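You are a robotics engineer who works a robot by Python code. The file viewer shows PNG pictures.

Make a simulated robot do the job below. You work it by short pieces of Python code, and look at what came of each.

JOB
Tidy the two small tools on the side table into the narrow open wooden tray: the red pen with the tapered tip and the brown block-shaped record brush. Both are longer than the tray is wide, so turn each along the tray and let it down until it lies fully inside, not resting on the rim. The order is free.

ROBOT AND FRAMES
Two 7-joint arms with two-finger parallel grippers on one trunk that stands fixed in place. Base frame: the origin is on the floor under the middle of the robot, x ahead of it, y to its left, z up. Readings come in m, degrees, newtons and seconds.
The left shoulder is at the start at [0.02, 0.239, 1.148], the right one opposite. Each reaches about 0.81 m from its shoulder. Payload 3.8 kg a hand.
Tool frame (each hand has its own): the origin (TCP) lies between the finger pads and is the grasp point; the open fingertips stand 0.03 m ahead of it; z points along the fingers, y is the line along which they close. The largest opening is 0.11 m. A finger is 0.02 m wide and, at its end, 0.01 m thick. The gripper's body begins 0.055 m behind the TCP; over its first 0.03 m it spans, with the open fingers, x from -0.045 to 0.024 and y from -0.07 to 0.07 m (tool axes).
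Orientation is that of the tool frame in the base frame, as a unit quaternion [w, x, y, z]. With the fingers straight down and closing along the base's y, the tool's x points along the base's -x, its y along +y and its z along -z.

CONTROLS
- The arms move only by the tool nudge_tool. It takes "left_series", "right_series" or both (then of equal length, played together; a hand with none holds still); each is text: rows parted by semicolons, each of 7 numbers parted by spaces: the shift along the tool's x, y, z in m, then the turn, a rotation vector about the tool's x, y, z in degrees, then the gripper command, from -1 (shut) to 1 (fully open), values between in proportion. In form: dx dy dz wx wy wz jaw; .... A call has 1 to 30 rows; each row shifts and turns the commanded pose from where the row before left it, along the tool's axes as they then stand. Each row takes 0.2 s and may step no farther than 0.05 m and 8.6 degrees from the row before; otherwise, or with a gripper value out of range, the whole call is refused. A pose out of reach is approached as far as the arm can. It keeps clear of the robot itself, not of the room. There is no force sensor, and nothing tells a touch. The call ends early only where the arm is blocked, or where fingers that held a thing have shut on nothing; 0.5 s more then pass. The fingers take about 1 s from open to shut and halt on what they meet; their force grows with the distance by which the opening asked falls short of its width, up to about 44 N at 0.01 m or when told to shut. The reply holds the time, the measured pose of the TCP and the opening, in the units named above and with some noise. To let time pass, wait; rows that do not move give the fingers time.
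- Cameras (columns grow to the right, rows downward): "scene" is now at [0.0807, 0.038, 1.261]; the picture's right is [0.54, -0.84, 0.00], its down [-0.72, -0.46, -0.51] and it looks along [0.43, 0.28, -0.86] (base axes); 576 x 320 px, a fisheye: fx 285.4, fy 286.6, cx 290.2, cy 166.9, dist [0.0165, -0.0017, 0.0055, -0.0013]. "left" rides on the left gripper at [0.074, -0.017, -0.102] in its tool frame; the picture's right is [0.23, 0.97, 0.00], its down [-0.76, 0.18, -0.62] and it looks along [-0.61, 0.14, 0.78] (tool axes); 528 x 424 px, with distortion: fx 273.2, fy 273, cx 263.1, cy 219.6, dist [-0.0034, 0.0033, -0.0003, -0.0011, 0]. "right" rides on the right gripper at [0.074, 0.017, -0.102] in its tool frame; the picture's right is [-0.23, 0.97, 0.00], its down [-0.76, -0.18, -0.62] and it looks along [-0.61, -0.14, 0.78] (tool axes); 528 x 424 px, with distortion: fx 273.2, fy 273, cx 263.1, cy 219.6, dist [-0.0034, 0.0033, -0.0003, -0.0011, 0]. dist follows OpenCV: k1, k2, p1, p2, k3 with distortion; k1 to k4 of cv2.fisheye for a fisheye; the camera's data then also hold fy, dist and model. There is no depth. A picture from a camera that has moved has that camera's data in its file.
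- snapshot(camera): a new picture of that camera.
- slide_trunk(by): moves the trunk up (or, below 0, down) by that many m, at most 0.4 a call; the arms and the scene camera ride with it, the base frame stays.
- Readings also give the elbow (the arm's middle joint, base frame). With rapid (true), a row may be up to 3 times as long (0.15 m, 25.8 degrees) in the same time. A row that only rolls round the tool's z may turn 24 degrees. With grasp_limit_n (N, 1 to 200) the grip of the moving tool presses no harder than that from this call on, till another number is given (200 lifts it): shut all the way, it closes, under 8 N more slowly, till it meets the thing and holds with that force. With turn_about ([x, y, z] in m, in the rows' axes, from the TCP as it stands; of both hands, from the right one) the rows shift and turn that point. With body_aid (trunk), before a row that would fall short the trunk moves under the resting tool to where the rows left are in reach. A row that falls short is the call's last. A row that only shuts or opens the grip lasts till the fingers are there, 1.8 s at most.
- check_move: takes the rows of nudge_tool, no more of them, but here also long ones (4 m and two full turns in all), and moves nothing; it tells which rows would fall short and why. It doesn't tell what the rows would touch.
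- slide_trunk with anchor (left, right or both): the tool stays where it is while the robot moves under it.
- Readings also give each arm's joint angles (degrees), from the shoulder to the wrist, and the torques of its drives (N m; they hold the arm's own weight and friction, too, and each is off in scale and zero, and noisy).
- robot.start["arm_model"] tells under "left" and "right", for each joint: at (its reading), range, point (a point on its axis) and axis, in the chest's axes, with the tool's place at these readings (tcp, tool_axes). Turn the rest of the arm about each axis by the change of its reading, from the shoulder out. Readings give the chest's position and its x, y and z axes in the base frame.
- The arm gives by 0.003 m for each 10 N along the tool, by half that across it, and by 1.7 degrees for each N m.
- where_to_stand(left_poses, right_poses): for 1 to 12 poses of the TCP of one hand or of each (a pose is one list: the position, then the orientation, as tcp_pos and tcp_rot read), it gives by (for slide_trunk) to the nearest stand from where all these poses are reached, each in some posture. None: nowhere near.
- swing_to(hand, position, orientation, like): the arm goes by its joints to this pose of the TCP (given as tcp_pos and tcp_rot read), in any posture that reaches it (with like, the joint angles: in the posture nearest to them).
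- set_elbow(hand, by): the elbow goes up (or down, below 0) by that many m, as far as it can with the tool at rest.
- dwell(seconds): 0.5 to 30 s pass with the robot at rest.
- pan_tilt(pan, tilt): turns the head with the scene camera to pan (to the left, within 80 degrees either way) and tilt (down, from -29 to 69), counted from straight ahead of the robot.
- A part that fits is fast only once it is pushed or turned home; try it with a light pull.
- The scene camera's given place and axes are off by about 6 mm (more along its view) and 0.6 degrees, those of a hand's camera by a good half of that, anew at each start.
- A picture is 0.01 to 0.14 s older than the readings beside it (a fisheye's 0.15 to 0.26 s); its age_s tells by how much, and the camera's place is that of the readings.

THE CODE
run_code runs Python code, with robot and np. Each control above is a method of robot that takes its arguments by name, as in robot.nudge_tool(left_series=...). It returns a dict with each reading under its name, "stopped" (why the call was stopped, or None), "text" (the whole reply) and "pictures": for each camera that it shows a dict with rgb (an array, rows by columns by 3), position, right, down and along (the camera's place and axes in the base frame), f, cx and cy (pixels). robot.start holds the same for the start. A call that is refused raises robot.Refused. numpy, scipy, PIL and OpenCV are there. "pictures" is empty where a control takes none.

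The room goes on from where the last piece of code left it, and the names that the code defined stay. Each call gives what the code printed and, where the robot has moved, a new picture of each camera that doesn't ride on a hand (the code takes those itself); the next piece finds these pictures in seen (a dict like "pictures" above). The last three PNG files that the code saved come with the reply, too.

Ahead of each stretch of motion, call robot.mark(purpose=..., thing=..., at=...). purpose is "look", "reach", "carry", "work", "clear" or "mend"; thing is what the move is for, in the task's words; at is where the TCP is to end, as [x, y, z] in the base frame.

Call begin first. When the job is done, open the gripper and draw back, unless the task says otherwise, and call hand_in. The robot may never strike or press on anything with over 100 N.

Request:
begin()

```text
The code runs in /workdir/runs/start0.
time: 0.0
left_tcp_pos: [0.3436, 0.4589, 0.9515]
left_tcp_rot: [0.001, 0.0, 1.0, 0.0]
left_grip_width: 0.1101
left_joint angles: [28.1, 85.7, -26.8, 113.5, 87.1, -92.7, 25.4]
left_joint torques: [6.94, 14.2, 4.98, 0.48, -0.02, 0.0, -0.06]
left_elbow: [0.0599, 0.5585, 1.1278]
right_tcp_pos: [0.4181, 0.0658, 0.958]
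right_tcp_rot: [0.0, -0.001, 1.0, 0.0]
right_grip_width: 0.1098
right_joint angles: [77.8, 1.2, -75.0, 84.3, -103.9, 103.1, -100.1]
right_joint torques: [18.37, -2.12, 7.09, 2.07, 0.03, -0.12, 0.38]
right_elbow: [0.3355, -0.2152, 1.0873]
trunk travel left (down, up): [-0.245, 0.325]
chest position: [0.0003, 0.0009, 1.1491]
chest axes: [[1.0, 0.0, 0.0], [0.0, 1.0, 0.0], [0.0, 0.0, 1.0]]
head pan, tilt: [32.5, 59.0]
at 0 s; pictures: scene
```

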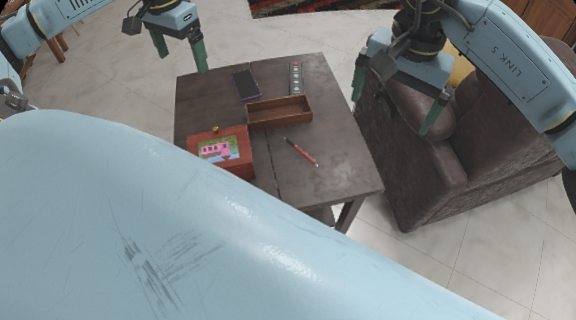

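```python
from PIL import Image
import cv2, json
print(robot.start.keys())
print(robot.start['arm_model'])
P={}
for c in ['scene','left','right']:
    r=robot.snapshot(camera=c)
    p=r['pictures'][c]; P[c]=p
    print(c,{k:v for k,v in p.items() if k!='rgb'})
    im=Image.fromarray(p['rgb'])
    im.resize((im.width*2,im.height*2),Image.LANCZOS).save(c+'.png')
im=Image.fromarray(P['scene']['rgb']).crop((160,40,400,240)).resize((1200,1000),Image.BICUBIC); im.save('scene.png')
```

```text
dict_keys(['stopped', 'text', 'time', 'left_tcp_pos', 'left_tcp_rot', 'left_grip_width', 'left_joint angles', 'left_joint torques', 'left_elbow', 'right_tcp_pos', 'right_tcp_rot', 'right_grip_width', 'right_joint angles', 'right_joint torques', 'right_elbow', 'trunk travel left (down, up)', 'chest position', 'chest axes', 'head pan, tilt', 'pictures', 'arm_model'])
{'left': {'at': [28.12, 85.74, -26.83, 113.49, 87.1, -92.73, 25.38], 'range': [[-66.0, 170.0], [-23.0, 147.0], [-147.0, 147.0], [2.0, 144.0], [-164.0, 164.0], [-115.0, 115.0], [-172.0, 172.0]], 'point': [[0.02, 0.1698, 0.0], [0.02, 0.2388, 0.0], [0.0234, 0.3353, -0.0063], [0.0608, 0.5593, -0.0204], [0.1595, 0.5452, -0.0174], [0.3421, 0.4586, -0.0077], [0.3421, 0.4586, -0.0627]], 'axis': [[0.0, -1.0, 0.0], [0.882, 0.0, 0.4713], [-0.035, -0.9972, 0.0655], [0.0213, -0.0662, -0.9976], [-0.9024, 0.4281, -0.0477], [-0.4286, -0.9035, 0.0001], [0.0, 0.0001, 1.0]], 'slides': [False, False, False, False, False, False, False], 'tcp': [0.3421, 0.4586, -0.1977], 'tool_axes': [[-1.0, -0.0001, 0.0], [-0.0001, 1.0, -0.0001], [0.0, -0.0001, -1.0]]}, 'right': {'at': [77.84, 1.17, -75.03, 84.28, -103.92, 103.06, -100.09], 'range': [[-66.0, 170.0], [-23.0, 147.0], [-147.0, 147.0], [2.0, 144.0], [-164.0, 164.0], [-115.0, 115.0], [-172.0, 172.0]],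 'point': [[0.02, -0.1698, 0.0], [0.02, -0.2388, 0.0], [0.1145, -0.2408, -0.0204], [0.3373, -0.2168, -0.0606], [0.3821, -0.129, -0.046], [0.4167, 0.0651, -0.0002], [0.4167, 0.0651, -0.0552]], 'axis': [[0.0, -1.0, 0.0], [-0.2107, 0.0, -0.9775], [0.9773, -0.0205, -0.2107], [0.1984, -0.2582, 0.9455], [0.1708, 0.959, 0.226], [-0.9845, 0.1753, 0.0], [0.0, 0.0, -1.0]], 'slides': [False, False, False, False, False, False, False], 'tcp': [0.4167, 0.0651, -0.1902], 'tool_axes': [[-1.0, 0.0001, 0.0], [0.0001, 1.0, 0.0], [0.0, 0.0, -1.0]]}}
scene {'position': array([0.0807, 0.038 , 1.261 ]), 'right': array([ 0.5368, -0.8437,  0.    ]), 'down': array([-0.7234, -0.4603, -0.5146]), 'along': array([ 0.4342,  0.2762, -0.8574]), 'f': 285.4, 'cx': 290.2, 'cy': 166.9, 'fy': 286.6, 'dist': array([ 0.0165, -0.0017,  0.0055, -0.0013]), 'model': 'fisheye', 'age_s': 0.231}
left {'position': array([0.2683, 0.4416, 1.0511]), 'right': array([-2.281e-01,  9.736e-01, -7.000e-04]), 'down': array([0.7614, 0.1788, 0.6231]), 'along': array([ 0.6068,  0.1416, -0.7822]), 'f': 273.2, 'cx': 263.1, 'cy': 219.6, 'fy': 273.0, 'dist': array([-0.0034,  0.0033, -0.0003, -0.0011,  0.    ]), 'model': 'radial', 'age_s': 0.04}
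right {'position': array([0.3441, 0.0817, 1.0604]), 'right': array([ 2.280e-01,  9.736e-01, -4.000e-04]), 'down': array([ 0.7611, -0.1779,  0.6237]), 'along': array([ 0.6072, -0.1425, -0.7817]), 'f': 273.2, 'cx': 263.1, 'cy': 219.6, 'fy': 273.0, 'dist': array([-0.0034,  0.0033, -0.0003, -0.0011,  0.    ]), 'model': 'radial', 'age_s': 0.041}
at 0 s; pictures: left.png, right.png, scene.png
```

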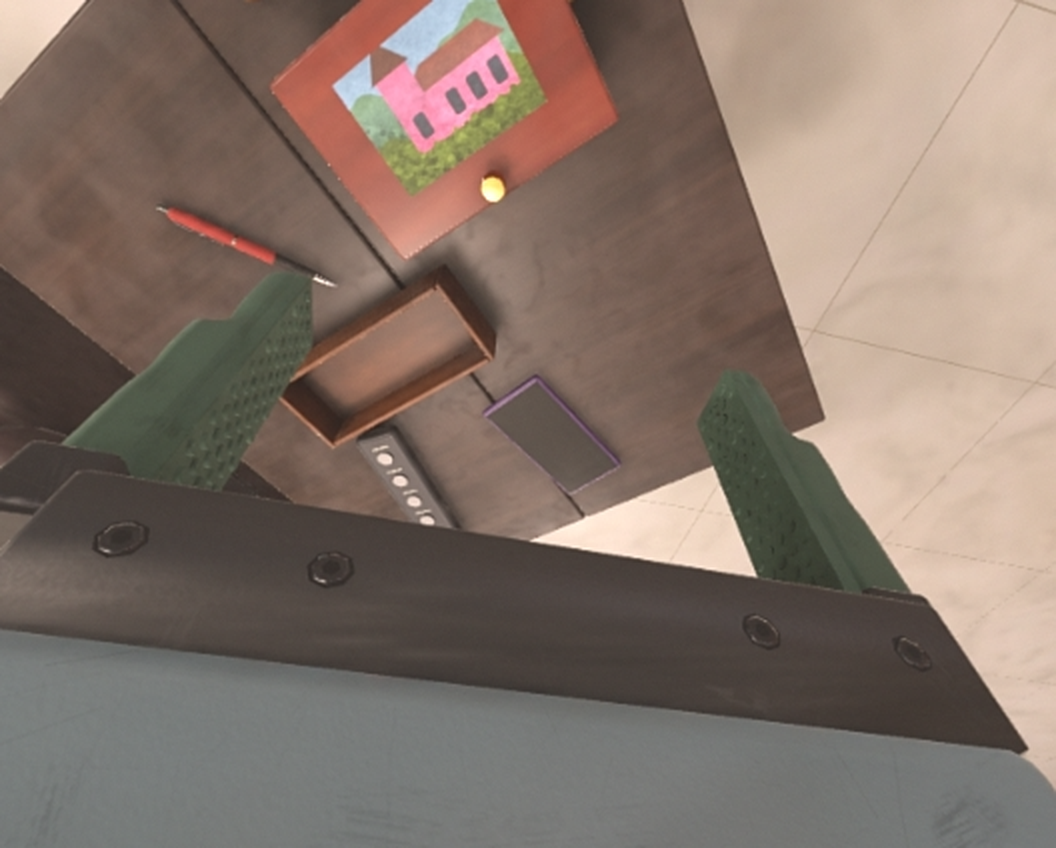

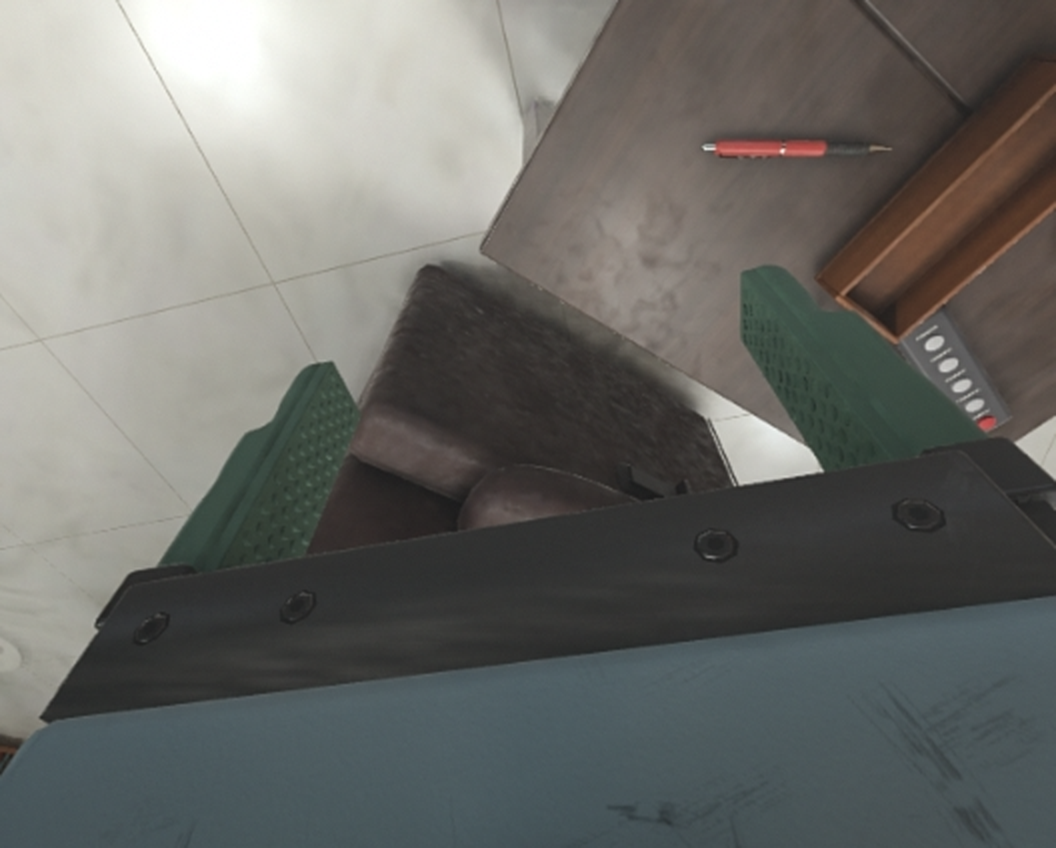

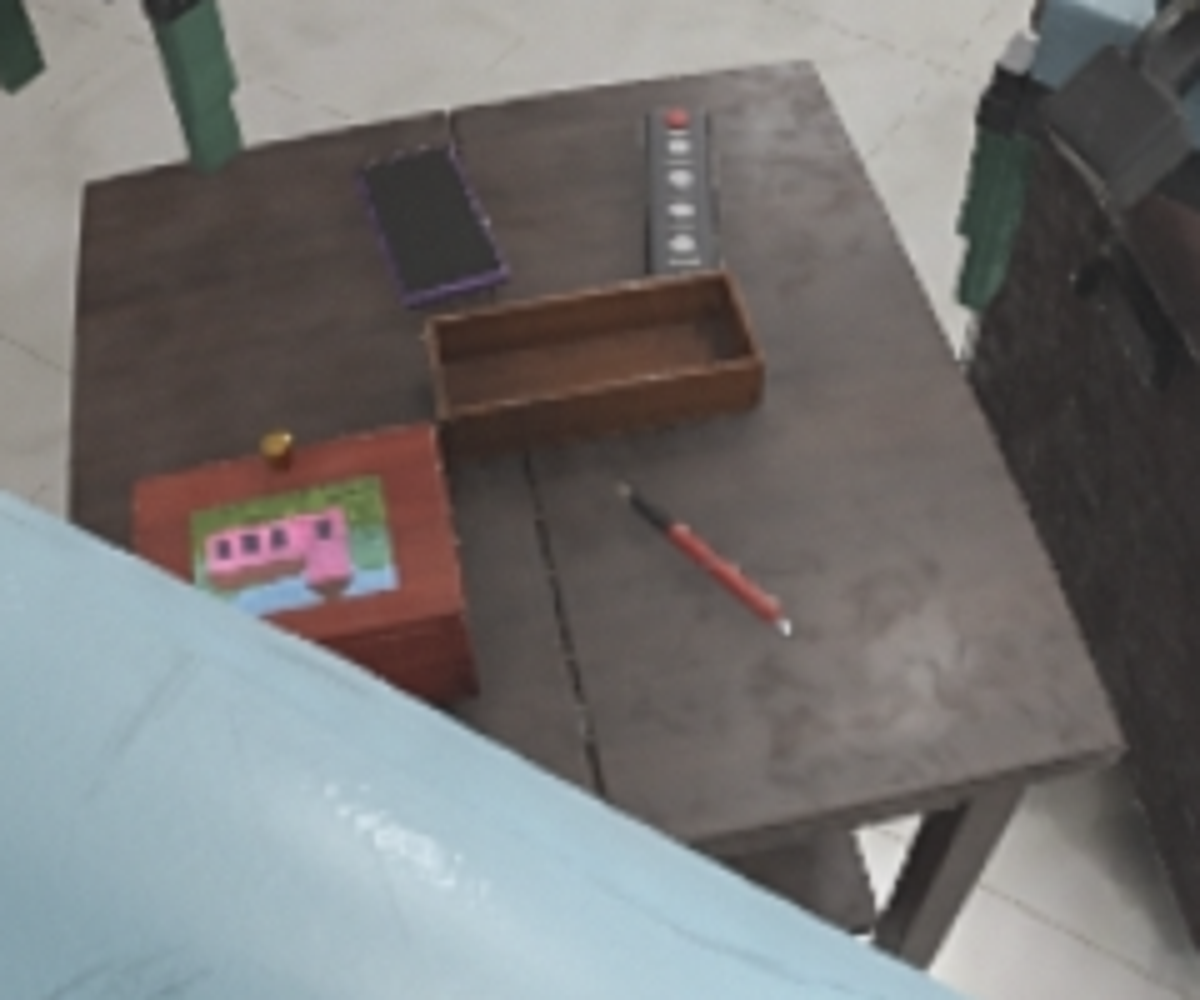

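```python
from scipy.spatial.transform import Rotation as Rot, Slerp
def K(p): return np.array([[p['f'],0,p['cx']],[0,p['fy'],p['cy']],[0,0,1.]])
def RC(p): return np.array([p['right'],p['down'],p['along']]).T
def ray(p,uv):
    u=np.array(uv,float).reshape(1,1,2)
    n=(cv2.fisheye.undistortPoints(u,K(p),np.array(p['dist'])) if p['model']=='fisheye' else cv2.undistortPoints(u,K(p),np.array(p['dist']))).ravel()
    d=RC(p)@np.array([n[0],n[1],1]); return np.array(p['position']),d/np.linalg.norm(d)
def proj(p,X):
    X=(np.atleast_2d(X)-p['position'])@RC(p)
    f=cv2.fisheye.projectPoints if p['model']=='fisheye' else cv2.projectPoints
    return f(X.reshape(-1,1,3),np.zeros(3),np.zeros(3),K(p),np.array(p['dist']))[0].reshape(-1,2)
def atz(p,uv,z):
    o,d=ray(p,uv); return o+d*(z-o[2])/d[2]
def tri(*obs):
    A=np.zeros((3,3));b=np.zeros(3)
    for p,uv in obs:
        o,d=ray(p,uv);M=np.eye(3)-np.outer(d,d);A+=M;b+=M@o
    X=np.linalg.solve(A,b)
    return X.round(4),[ (proj(p,X)[0]-uv).round(1).tolist() for p,uv in obs]
def crop(p,box,s,name):
    from PIL import ImageDraw
    im=Image.fromarray(p['rgb']).crop(box); im=im.resize((im.width*s,im.height*s),Image.BICUBIC)
    d=ImageDraw.Draw(im)
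    for x in range((box[0]//20+1)*20,box[2],20):
        X=(x-box[0]+.5)*s; d.line([X,0,X,8],fill='yellow'); d.text((X+2,8),str(x),fill='yellow')
    for y in range((box[1]//20+1)*20,box[3],20):
        Y=(y-box[1]+.5)*s; d.line([0,Y,8,Y],fill='yellow'); d.text((10,Y-4),str(y),fill='yellow')
    im.save(name)
S=lambda x,y:(P['scene'],(160+x/5-.5,40+y/5-.5))
L=lambda x,y:(P['left'],(x/2-.5,y/2-.5))
R=lambda x,y:(P['right'],(x/2-.5,y/2-.5))
print('pen tip',tri(S(617,483),L(337,286),R(892,149)))
print('pen end',tri(S(790,634),L(157,208),R(702,148)))
print('table corner',tri(S(1122,745),R(481,249)))
print('table corner2',tri(S(86,186),L(824,418)))
print('table seam',tri(S(449,110),L(583,516)))
print('tray far right',tri(S(727,270),L(334,446),R(896,340)))
print('tray near right',tri(S(762,360),R(817,279)))
print('tray near left',tri(S(443,419),L(436,282),R(1050,62)))
print('tray far left',tri(S(429,320),L(492,357)))
print('box corners',tri(S(435,424),L(406,258)),tri(S(136,482),L(618,121)),tri(S(464,606),L(272,88)))
crop(P['left'],(60,0,340,240),4,'a.png')
```

```text
pen tip (array([0.4884, 0.3257, 0.6049]), [[-1.0, -0.5], [-0.4, 0.2], [-2.2, 0.5]])
pen end (array([0.4549, 0.1891, 0.6048]), [[-0.1, -0.3], [0.2, -0.0], [-0.6, -0.2]])
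table corner (array([0.4933, 0.0049, 0.5988]), [[-0.7, -0.0], [-0.9, 0.7]])
table corner2 (array([0.5153, 0.8079, 0.6058]), [[0.3, -0.3], [0.5, -0.7]])
table seam (array([0.7015, 0.6086, 0.6147]), [[-0.1, 0.2], [-0.0, 0.3]])
tray far right (array([0.6327, 0.3366, 0.6461]), [[-0.1, 0.6], [-0.1, 0.4], [0.5, 0.6]])
tray near right (array([0.538 , 0.2537, 0.6948]), [[2.4, 2.6], [7.3, 0.8]])
tray near left (array([0.4514, 0.4106, 0.6349]), [[1.5, 2.1], [0.3, -0.1], [6.8, 0.5]])
tray far left (array([0.5024, 0.4652, 0.6478]), [[-0.3, 0.4], [-0.3, 0.8]])
box corners (array([0.42  , 0.3914, 0.6828]), [[-0.4, 0.4], [-0.4, 1.1]]) (array([0.3068, 0.5057, 0.6847]), [[0.3, -0.2], [0.6, -0.8]]) (array([0.3375, 0.3094, 0.6855]), [[-0.1, 0.1], [-0.1, 0.4]])
at 0 s; pictures: a.png
```

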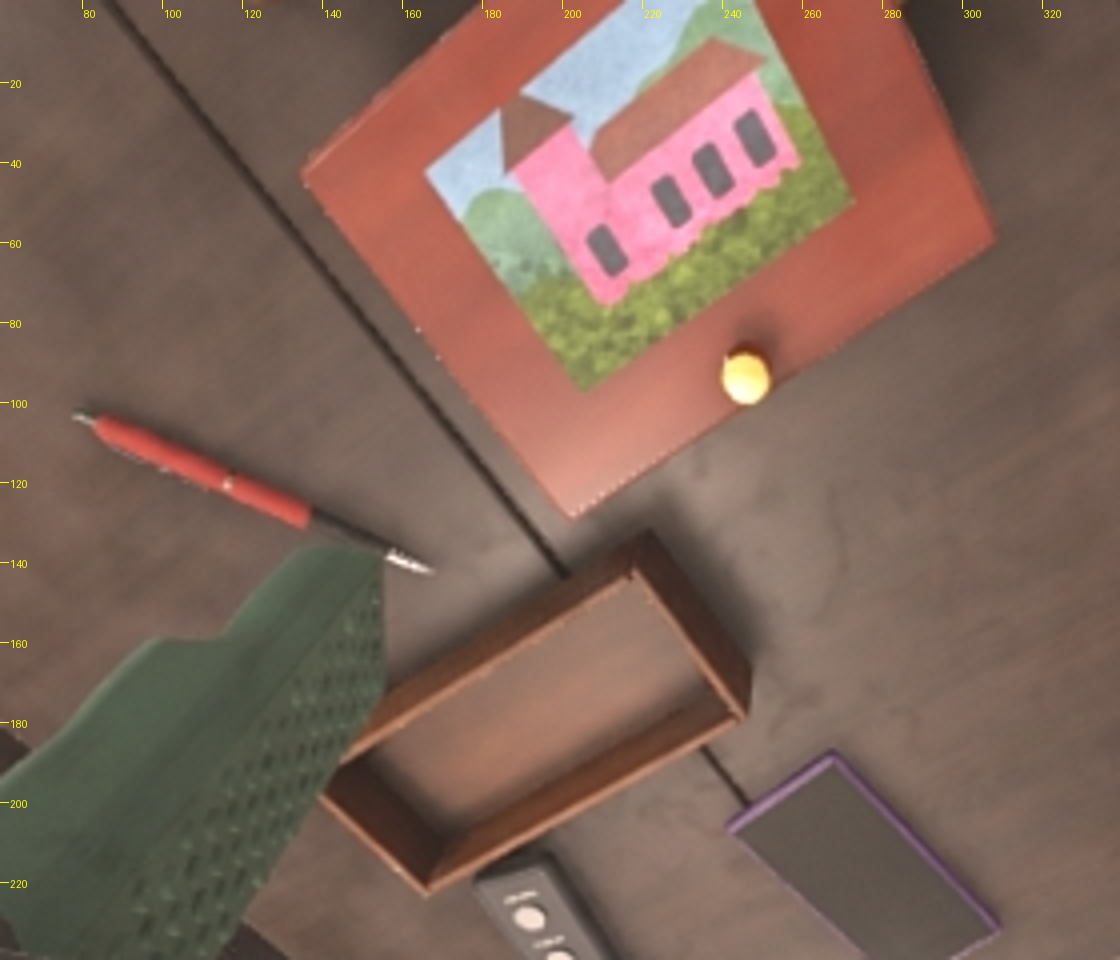

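```python
def ortho(p,z,xr,yr,res=0.001,grid=0.05):
    xs=np.arange(xr[1],xr[0],-res); ys=np.arange(yr[1],yr[0],-res)
    X,Y=np.meshgrid(xs,ys,indexing='ij'); W=np.stack([X,Y,np.full_like(X,z)],-1).reshape(-1,3)
    C=(W-p['position'])@RC(p)
    a=C[:,0]/C[:,2]; b=C[:,1]/C[:,2]; r=np.hypot(a,b); k=p['dist']
    if p['model']=='fisheye':
        t=np.arctan(r); s=t*(1+k[0]*t**2+k[1]*t**4+k[2]*t**6+k[3]*t**8)/np.maximum(r,1e-9); u=a*s; v=b*s
    else:
        s=1+k[0]*r**2+k[1]*r**4; u=a*s+2*k[2]*a*b+k[3]*(r*r+2*a*a); v=b*s+k[2]*(r*r+2*b*b)+2*k[3]*a*b
    u=u*p['f']+p['cx']; v=v*p['fy']+p['cy']; u[C[:,2]<0.01]=-10
    im=cv2.remap(p['rgb'],u.reshape(X.shape).astype('f4'),v.reshape(X.shape).astype('f4'),cv2.INTER_CUBIC)
    im=np.ascontiguousarray(im)
    if grid:
        for x in np.arange(np.ceil(xr[0]/grid)*grid,xr[1],grid):
            i=int(round((xr[1]-x)/res)); cv2.putText(im,'%.2f'%x,(0,i+4),0,0.4,(255,255,0))
            for y in np.arange(np.ceil(yr[0]/grid)*grid,yr[1],grid):
                j=int(round((yr[1]-y)/res)); cv2.drawMarker(im,(j,i),(0,255,255),0,5)
        for y in np.arange(np.ceil(yr[0]/grid)*grid,yr[1],grid):
            j=int(round((yr[1]-y)/res)); cv2.putText(im,'%.2f'%y,(j-14,12),0,0.4,(255,255,0))
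    return im
for c in P: Image.fromarray(ortho(P[c],0.602,(0,0.95),(-0.05,0.9))).save('o'+c+'.png')
print(atz(P['left'],(127,0),0.602),atz(P['left'],(127,0),0.63))
```

```text
[0.30630881 0.27156269 0.602     ] [0.30393907 0.28216399 0.63      ]
at 0 s; pictures: oscene.png, oleft.png, oright.png
```

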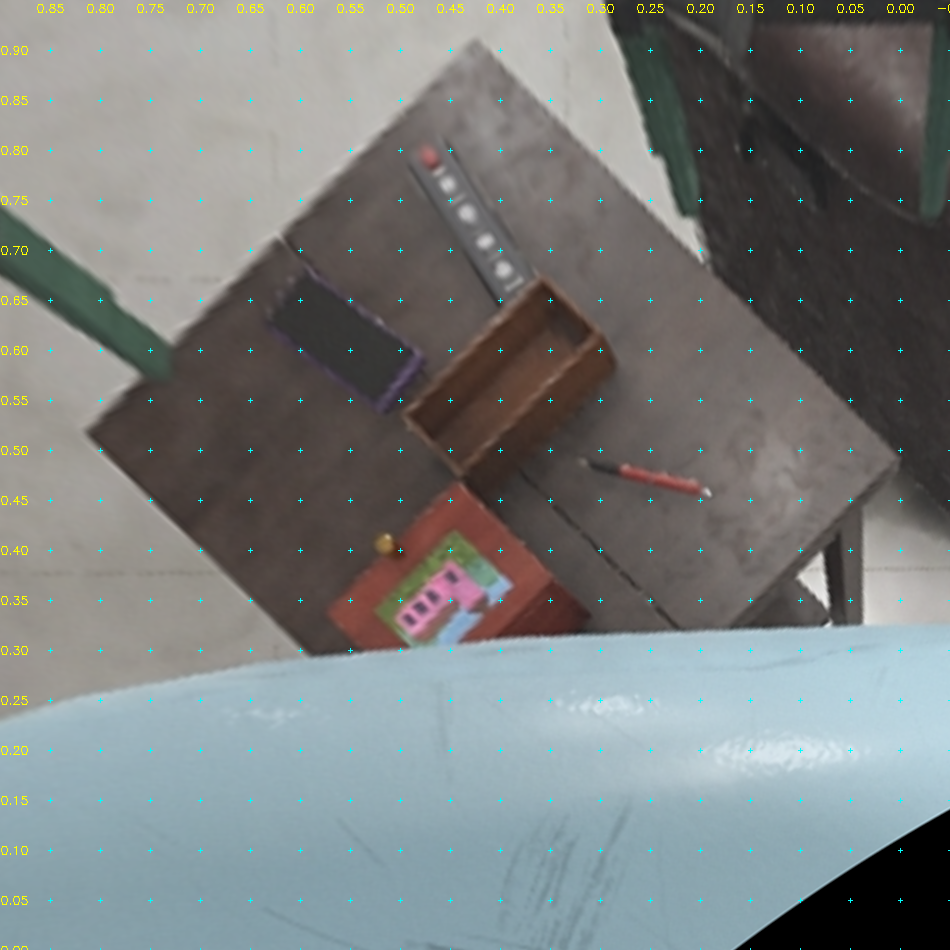

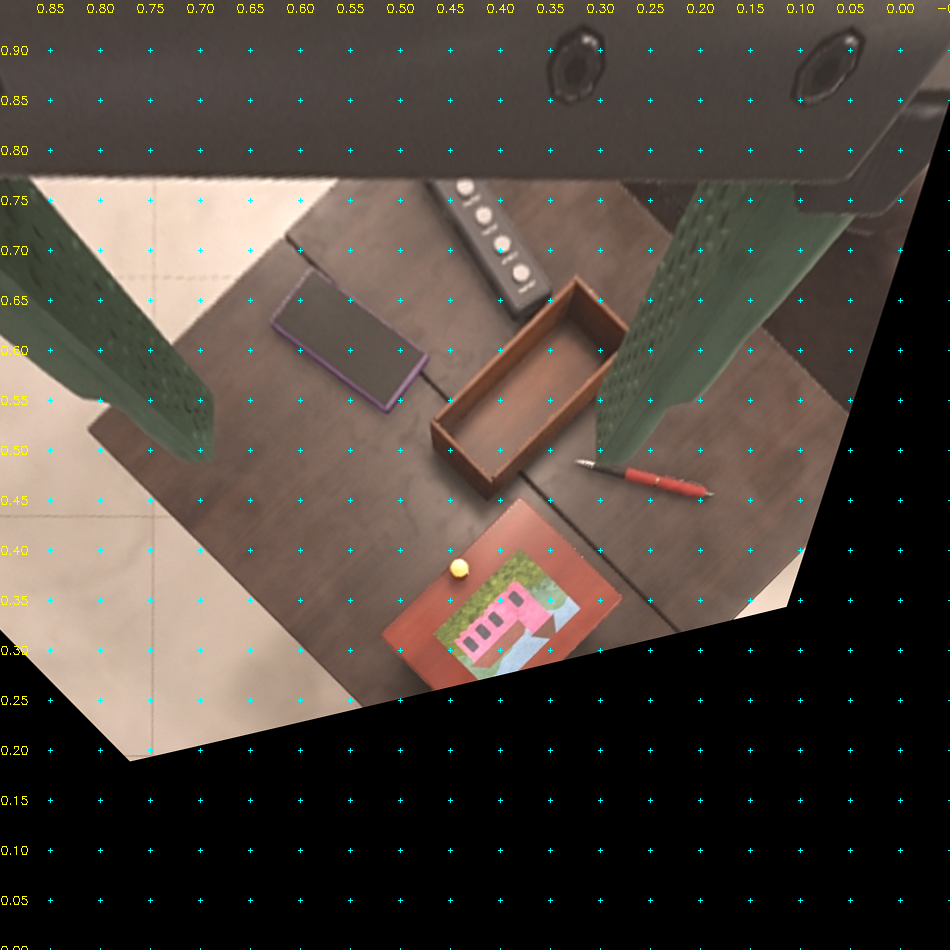

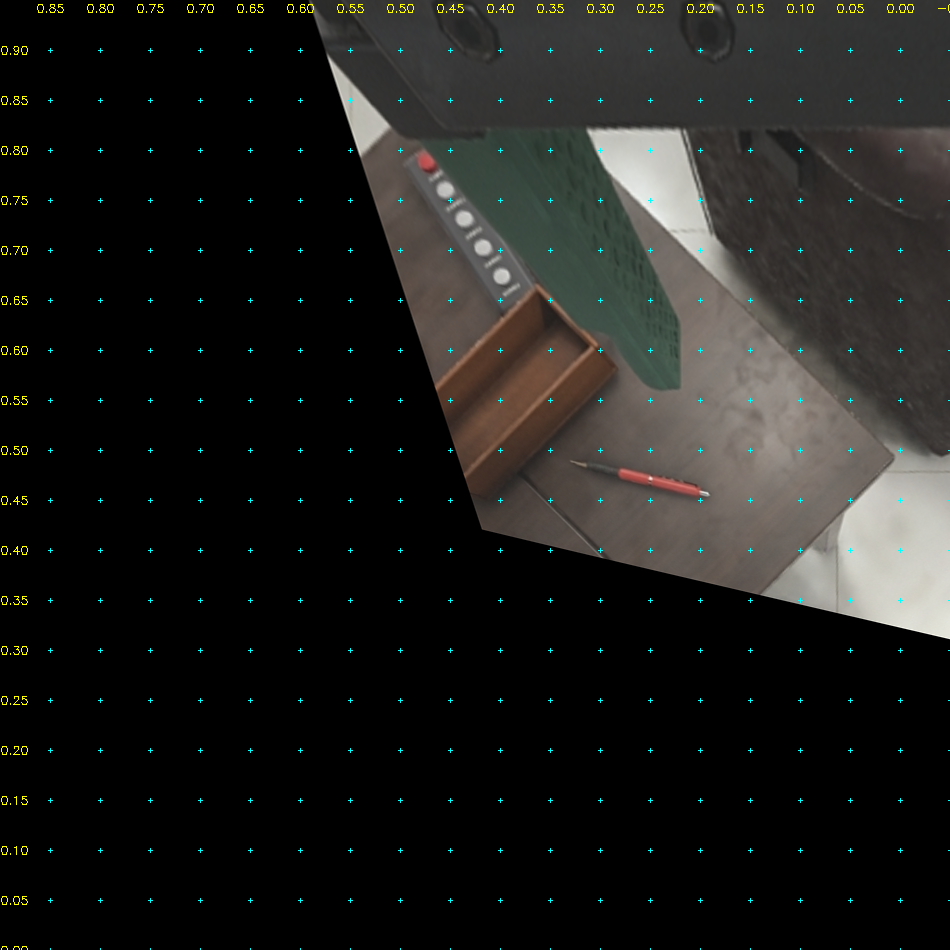

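```python
robot.mark(purpose='look',thing='brown block-shaped record brush',at=[0.3436,0.4589,0.9515])
r=robot.pan_tilt(pan=8,tilt=69)
print(r['text'])
p=robot.snapshot(camera='scene')['pictures']['scene']; P['s2']=p
print(p['position'])
Image.fromarray(ortho(p,0.602,(0,0.95),(-0.05,0.9))).save('o.png')
crop(p,(80,40,340,240),4,'a.png')
```

```text
time: 1.3
left_tcp_pos: [0.3436, 0.4588, 0.9515]
left_tcp_rot: [0.001, 0.0, 1.0, 0.0]
left_grip_width: 0.1101
left_joint angles: [28.1, 85.7, -26.8, 113.5, 87.1, -92.7, 25.4]
left_joint torques: [6.84, 14.29, 5.11, 0.58, -0.02, 0.01, -0.06]
left_elbow: [0.0599, 0.5585, 1.1278]
right_tcp_pos: [0.418, 0.0658, 0.958]
right_tcp_rot: [0.0, -0.001, 1.0, 0.0]
right_grip_width: 0.1098
right_joint angles: [77.8, 1.2, -75.0, 84.3, -103.9, 103.1, -100.1]
right_joint torques: [18.24, -1.32, 6.8, 2.08, 0.0, -0.12, 0.3]
right_elbow: [0.3355, -0.2152, 1.0873]
trunk travel left (down, up): [-0.245, 0.325]
chest position: [0.0003, 0.0009, 1.1491]
chest axes: [[1.0, 0.0, 0.0], [0.0, 1.0, 0.0], [0.0, 0.0, 1.0]]
head pan, tilt: [8.0, 68.8]
[0.0784 0.008  1.25  ]
at 1 s; pictures: scene, o.png, a.png
```

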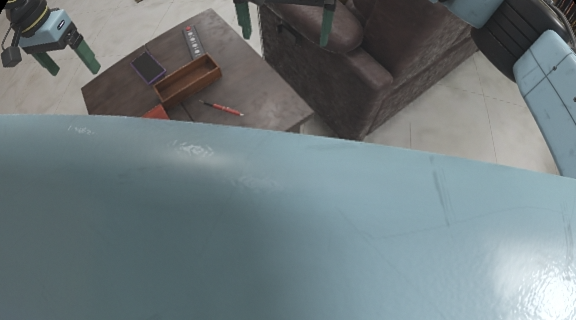

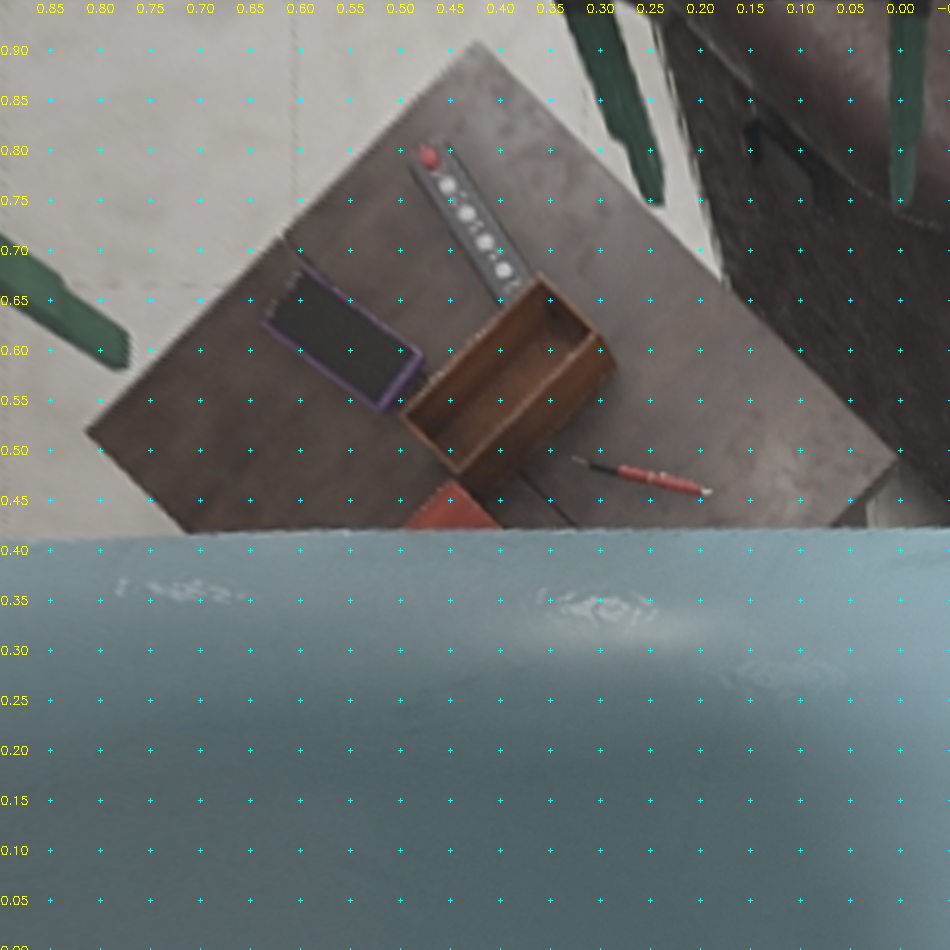

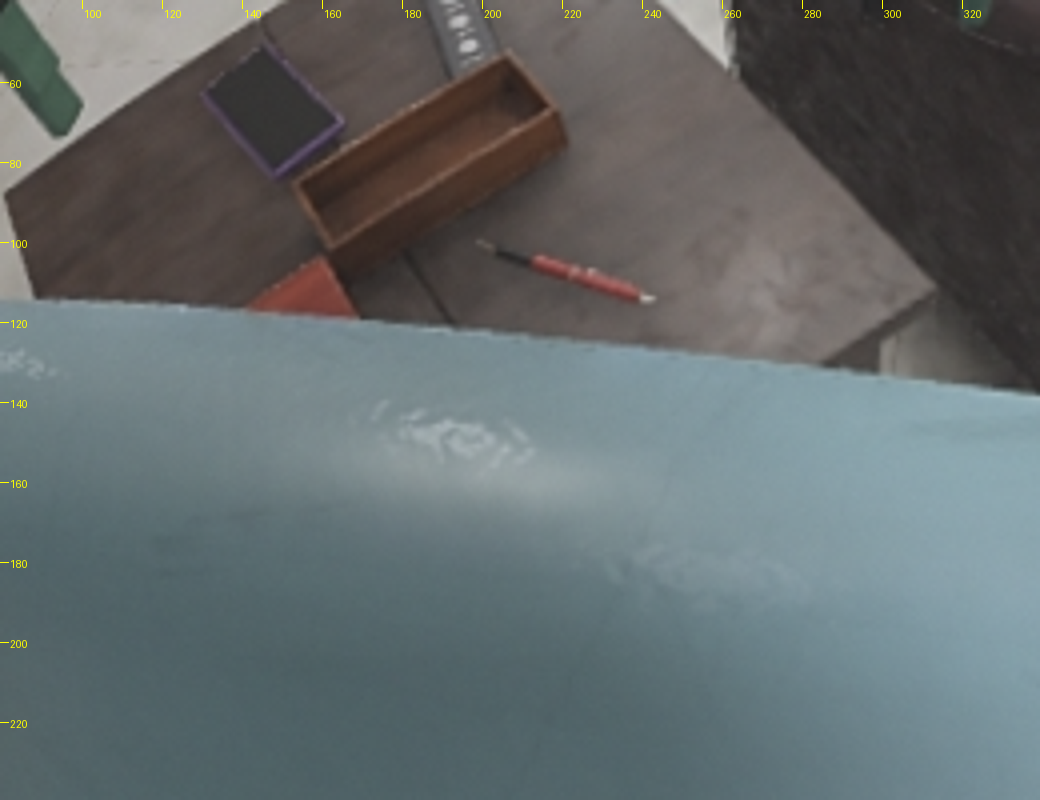

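```python
r=robot.pan_tilt(pan=27,tilt=45)
p=robot.snapshot(camera='scene')['pictures']['scene']; P['s3']=p
print(p['position'])
Image.fromarray(ortho(p,0.602,(0,0.95),(-0.05,0.9))).save('o.png')
crop(p,(120,120,380,320),4,'a.png')
```

```text
[0.0971 0.0388 1.2802]
at 3 s; pictures: scene, o.png, a.png
```

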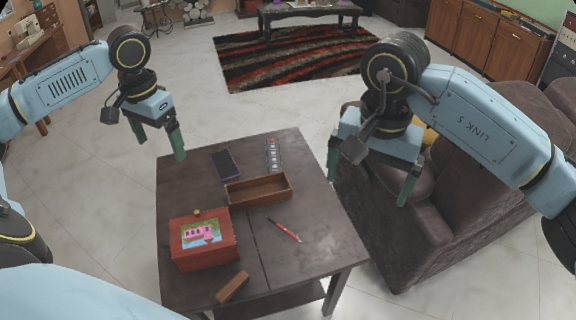

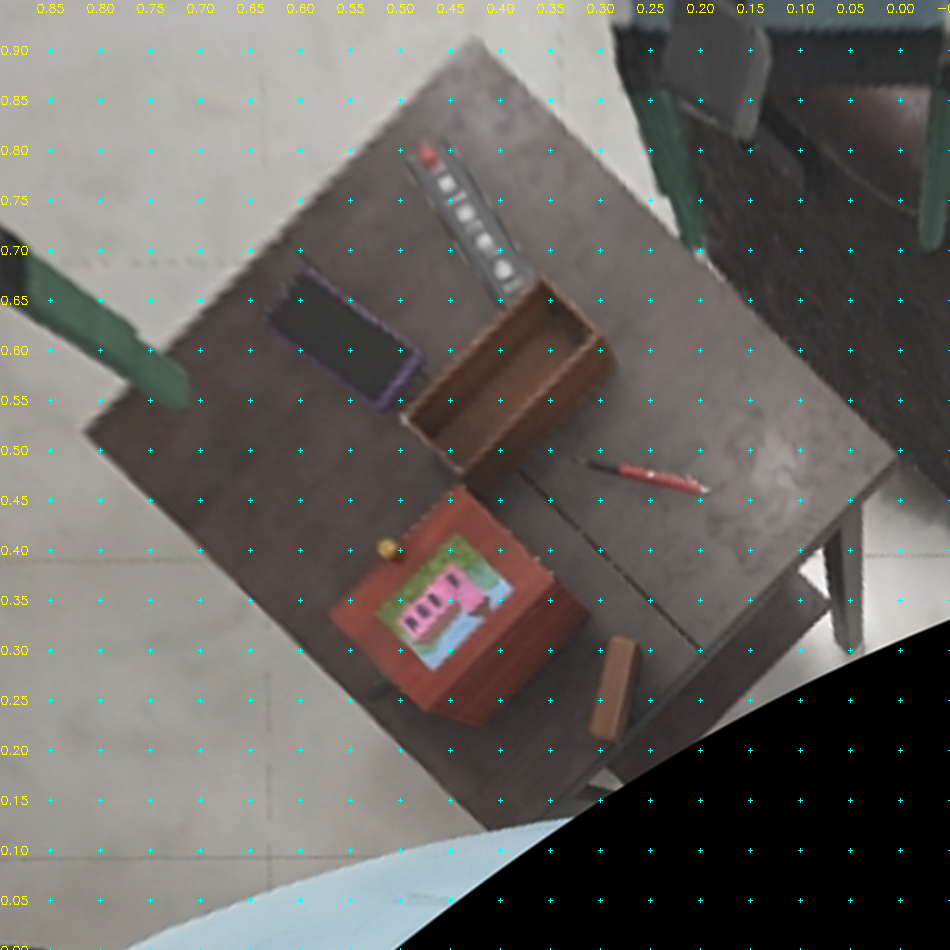

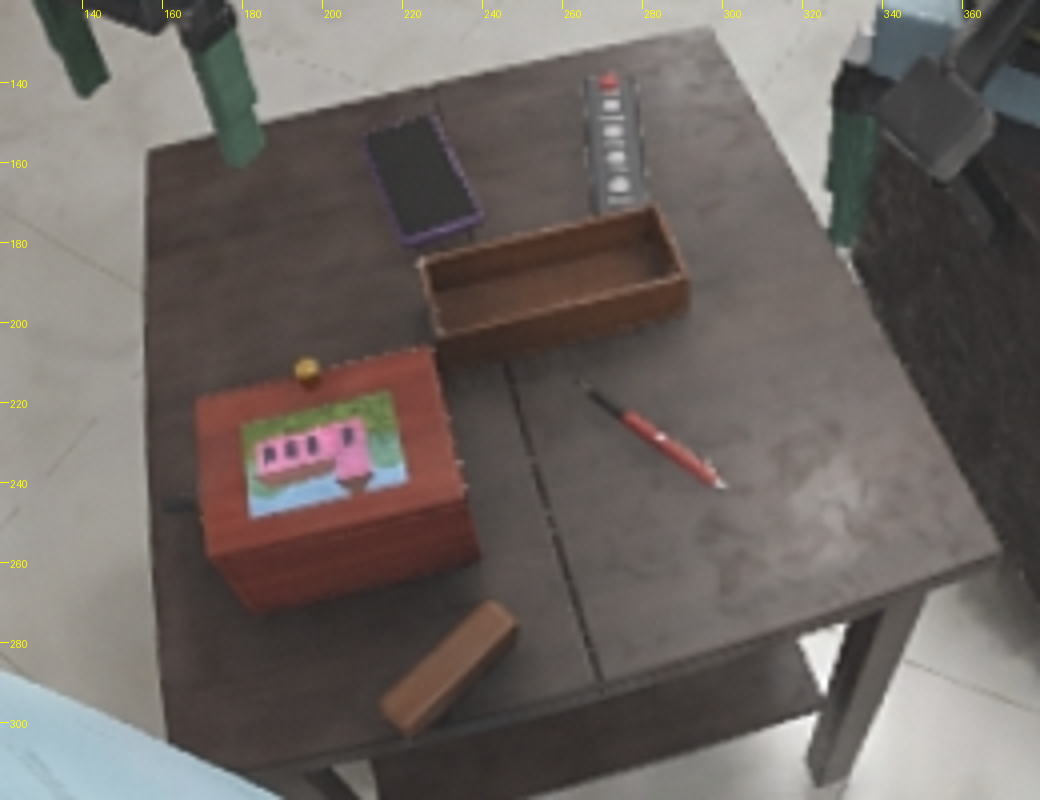

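```python
def Ryaw(psi): return Rot.from_euler('z',psi,degrees=True)*Rot.from_quat([0,1,0,0])
def q(R): x=R.as_quat(); return [float(x[3]),float(x[0]),float(x[1]),float(x[2])]
def Rq(w): return Rot.from_quat([w[1],w[2],w[3],w[0]])
def avgshot(c,n=6):
    rs=[robot.snapshot(camera=c) for i in range(n)]
    p=dict(rs[-1]['pictures'][c]); p['rgb']=np.mean([r['pictures'][c]['rgb'] for r in rs],0).round().astype('u1'); return p
print(robot.snapshot(camera='left').keys())
poses=[[0.47,0.255,0.634]+q(Ryaw(-104)),[0.555,0.385,0.64]+q(Ryaw(-45)),[0.555,0.385,0.73]+q(Ryaw(-45)),[0.255,0.277,0.64]+q(Ryaw(-12)),[0.255,0.277,0.78]+q(Ryaw(-12))]
print(robot.where_to_stand(left_poses=poses)['text'])
P['s3']=avgshot('scene');P['left']=avgshot('left');P['right']=avgshot('right')
pl=P['left'];T=np.array(robot.start['left_tcp_pos']);R0=Rq(robot.start['left_tcp_rot'])
def attoolx(p,uv,x,T=T,R0=R0):
    o,d=ray(p,uv);o=R0.inv().apply(o-T);d=R0.inv().apply(d);return (o+d*(x-o[0])/d[0]).round(4)
for uv in [(312,277),(290,272),(272,273),(232,318),(196,322),(150,365),(65,440),(130,470)]:
    print(uv,attoolx(pl,(uv[0]/2-.5,uv[1]/2-.5),0.01),attoolx(pl,(uv[0]/2-.5,uv[1]/2-.5),0.006))
ims=[ortho(P[c],0.645,(0.42,0.67),(0.25,0.50),0.0005) for c in ['s3','left','right']]
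Image.fromarray(np.hstack(ims)).save('o.png')
crop(P['s3'],(90,70,210,180),8,'a.png')
crop(P['s3'],(190,250,280,320),10,'b.png')
```

```text
dict_keys(['stopped', 'text', 'taken', 'pictures'])
by: None
(312, 277) [ 0.01   -0.0584  0.0352] [ 0.006  -0.0609  0.0435]
(290, 272) [ 0.01   -0.0639  0.0354] [ 0.006  -0.0667  0.0437]
(272, 273) [ 0.01   -0.0673  0.0327] [ 0.006  -0.0704  0.0409]
(232, 318) [ 0.01   -0.0668  0.0079] [ 0.006  -0.0698  0.0145]
(196, 322) [ 0.01   -0.072   0.0035] [ 0.006  -0.0754  0.0098]
(150, 365) [ 0.01   -0.0722 -0.0138] [ 0.006  -0.0755 -0.0085]
(65, 440) [ 0.01   -0.0728 -0.0358] [ 0.006  -0.0762 -0.0319]
(130, 470) [ 0.01   -0.0618 -0.0397] [ 0.006  -0.0645 -0.036 ]
at 3 s; pictures: scene, o.png, a.png, b.png
```

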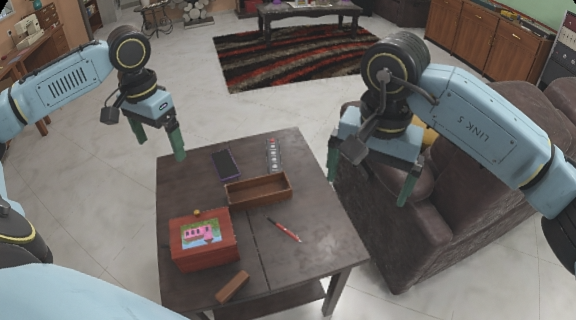

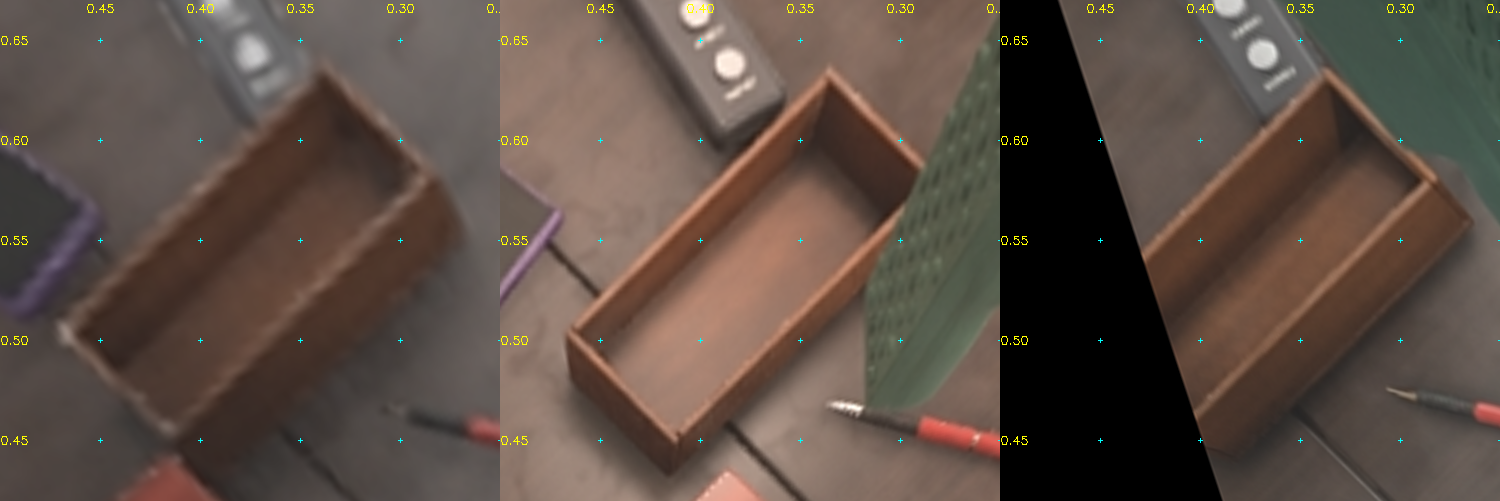

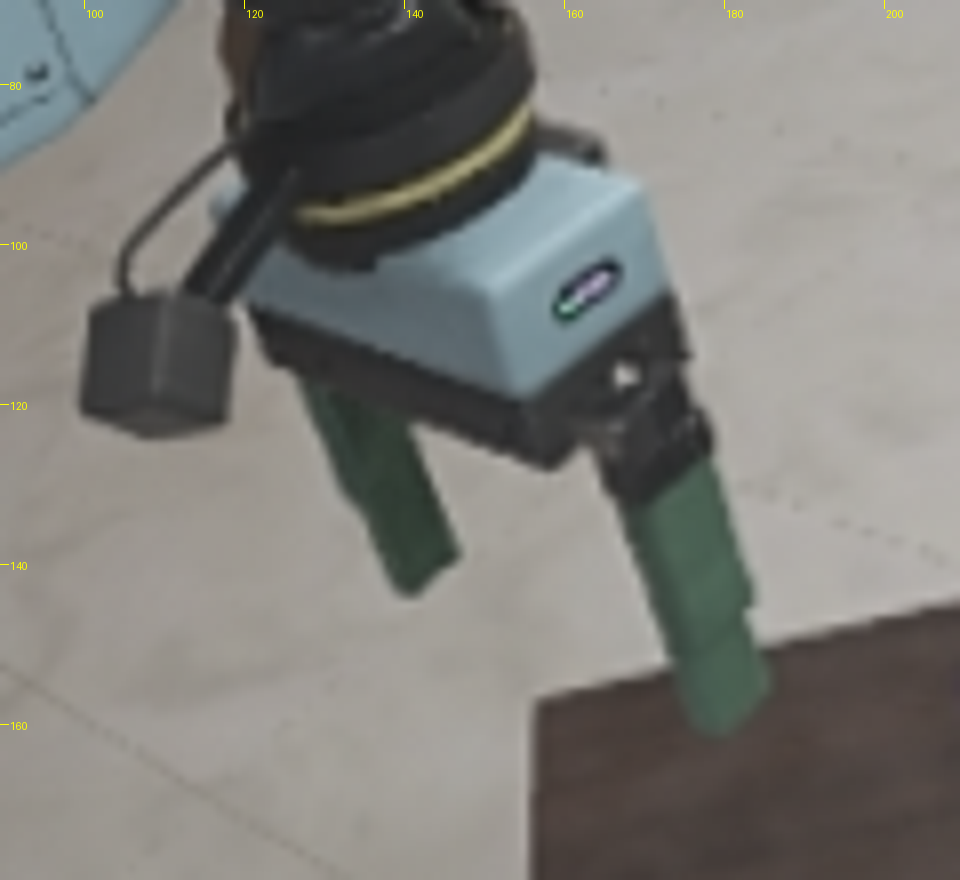

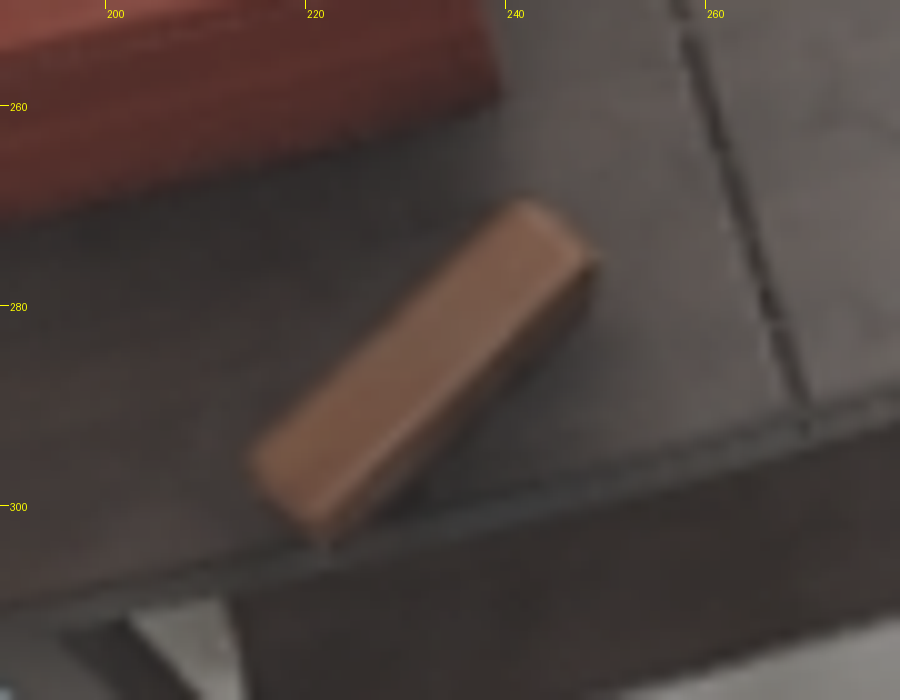

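```python
for ps in poses: print(np.round(ps,3),robot.where_to_stand(left_poses=[ps])['text'],robot.where_to_stand(right_poses=[ps])['text'])
from scipy.optimize import least_squares
AM=robot.start['arm_model']
def fk(j,h='left',cz=1.149):
    m=AM[h];R=np.eye(3);t=np.zeros(3);pts=[]
    for i in range(7):
        p=np.array(m['point'][i]);pts.append(R@p+t)
        Ri=Rot.from_rotvec(np.array(m['axis'][i])*np.radians(j[i]-m['at'][i])).as_matrix()
        t=t+R@(p-Ri@p);R=R@Ri
    c=np.array([0.0003,0.0009,cz])
    return R@m['tcp']+t+c,Rot.from_matrix(R@np.array(m['tool_axes']).T),np.array(pts)+c
def ik(p,R,j0,h='left',cz=1.149,w=1e-5):
    rg=np.array(AM[h]['range'])
    def f(j):
        a,b,_=fk(j,h,cz);return np.r_[a-p,0.3*(b*R.inv()).as_rotvec(),w*(j-j0)]
    s=least_squares(f,np.clip(j0,rg[:,0]+1,rg[:,1]-1),bounds=(rg[:,0],rg[:,1]));return s.x,np.linalg.norm(s.fun[:6])
j0=np.array(AM['left']['at'])
for cz in [1.10,1.05,1.0,0.95]:
    print(cz)
    for ps in poses:
        j,e=ik(np.array(ps[:3]),Rq(ps[3:]),j0,cz=cz);print(j.round(),round(e,4),fk(j,cz=cz)[2][3].round(2))
```

```text
[0.47  0.255 0.634 0.    0.788 0.616 0.   ] by: -0.1 by: None
[0.555 0.385 0.64  0.    0.383 0.924 0.   ] by: -0.2 by: None
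[0.555 0.385 0.73  0.    0.383 0.924 0.   ] by: -0.2 by: None
[0.255 0.277 0.64  0.    0.105 0.995 0.   ] by: 0.0 by: None
[0.255 0.277 0.78  0.    0.105 0.995 0.   ] by: 0.0 by: None
1.1
[ 45.  35. -66.  75.  56. -76. -68.] 0.0 [0.23 0.4  0.91]
[ 56.  25. -56.  27.  60. -71. -46.] 0.0 [0.28 0.35 0.94]
[ 57.  36. -55.  52.  61. -84. -35.] 0.0 [0.26 0.41 0.96]
[  8.  56. -50. 120.  41. -79.  41.] 0.0 [0.07 0.5  0.91]
[ 18.  66. -42. 140.  59. -94.  49.] 0.0 [0.09 0.53 0.96]
1.05
[ 47.  39. -64.  83.  58. -83. -65.] 0.0 [0.23 0.42 0.88]
[ 55.  32. -56.  45.  60. -79. -39.] 0.0 [0.26 0.39 0.9 ]
[ 60.  39. -54.  59.  62. -91. -33.] 0.0 [0.26 0.42 0.93]
[ 11.  60. -47. 128.  46. -85.  44.] 0.0 [0.07 0.51 0.88]
[  25.   67.  -38.  144.   68. -100.   52.] 0.0 [0.1  0.53 0.93]
1.0
[ 50.  41. -62.  89.  61. -89. -63.] 0.0 [0.23 0.43 0.84]
[ 57.  37. -55.  54.  61. -86. -35.] 0.0 [0.26 0.41 0.87]
[ 63.  41. -53.  63.  63. -97. -31.] 0.0 [0.26 0.43 0.9 ]
[ 14.  64. -44. 135.  52. -90.  47.] 0.0 [0.08 0.52 0.85]
[ 48.  72. -52. 144.  82. -98.  55.] 0.008 [0.12 0.54 0.93]
0.95
[ 53.  42. -59.  94.  64. -95. -61.] 0.0 [0.23 0.44 0.81]
[ 60.  39. -54.  60.  62. -92. -32.] 0.0 [0.26 0.43 0.83]
[  68.   41.  -52.   65.   65. -102.  -30.] 0.0 [0.26 0.44 0.87]
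[ 19.  66. -41. 140.  60. -95.  50.] 0.0 [0.09 0.53 0.82]
[  59.   72.  -51.  144.   93. -103.   57.] 0.0089 [0.13 0.54 0.9 ]
at 3 s; pictures: scene
```

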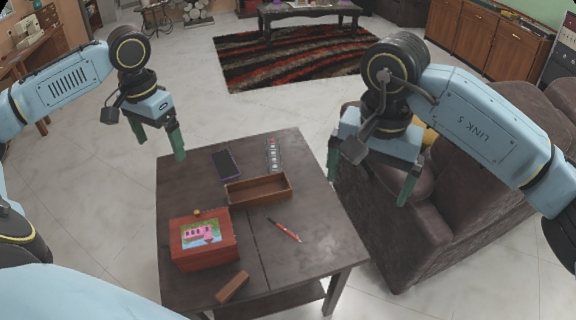

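```python
def rows_from(p0,R0,poses):
    out=[]
    for p,R,g in poses:
        d=R0.inv().apply(np.array(p)-p0);w=np.degrees((R0.inv()*R).as_rotvec())
        out.append(' '.join('%.5f'%x for x in [*d,*w,g]));p0=np.array(p);R0=R
    return '; '.join(out)
def jaw(w): return float(np.clip(2*w/0.11-1,-1,1))
for dz in [0.07,0.09,0.12]:
    W=[(0.47,0.255,0.74,-104),(0.47,0.255,0.634,-104),(0.47,0.255,0.70,-104),(0.555,0.385,0.70,-45),(0.555,0.385,0.637,-45),(0.555,0.385,0.72,-45),(0.42,0.26,0.74,-30),(0.255,0.27,0.73,-12),(0.255,0.27,0.64,-12),(0.255,0.27,0.72,-12),(0.42,0.26,0.74,-30),(0.54,0.37,0.72,-45),(0.54,0.37,0.645,-45)]
    r=robot.check_move(left_series=rows_from(T,R0,[((x,y,z+dz),Ryaw(a),0) for x,y,z,a in W]))
    print(dz,r['text'])
ims=[ortho(P[c],0.606,(0.42,0.52),(0.17,0.35),0.0002,0.02) for c in ['s3','left','right']]
Image.fromarray(np.vstack(ims)).save('o.png')
```

```text
0.07 every row is in reach
0.09 every row is in reach
0.12 every row is in reach
at 3 s; pictures: scene, o.png
```

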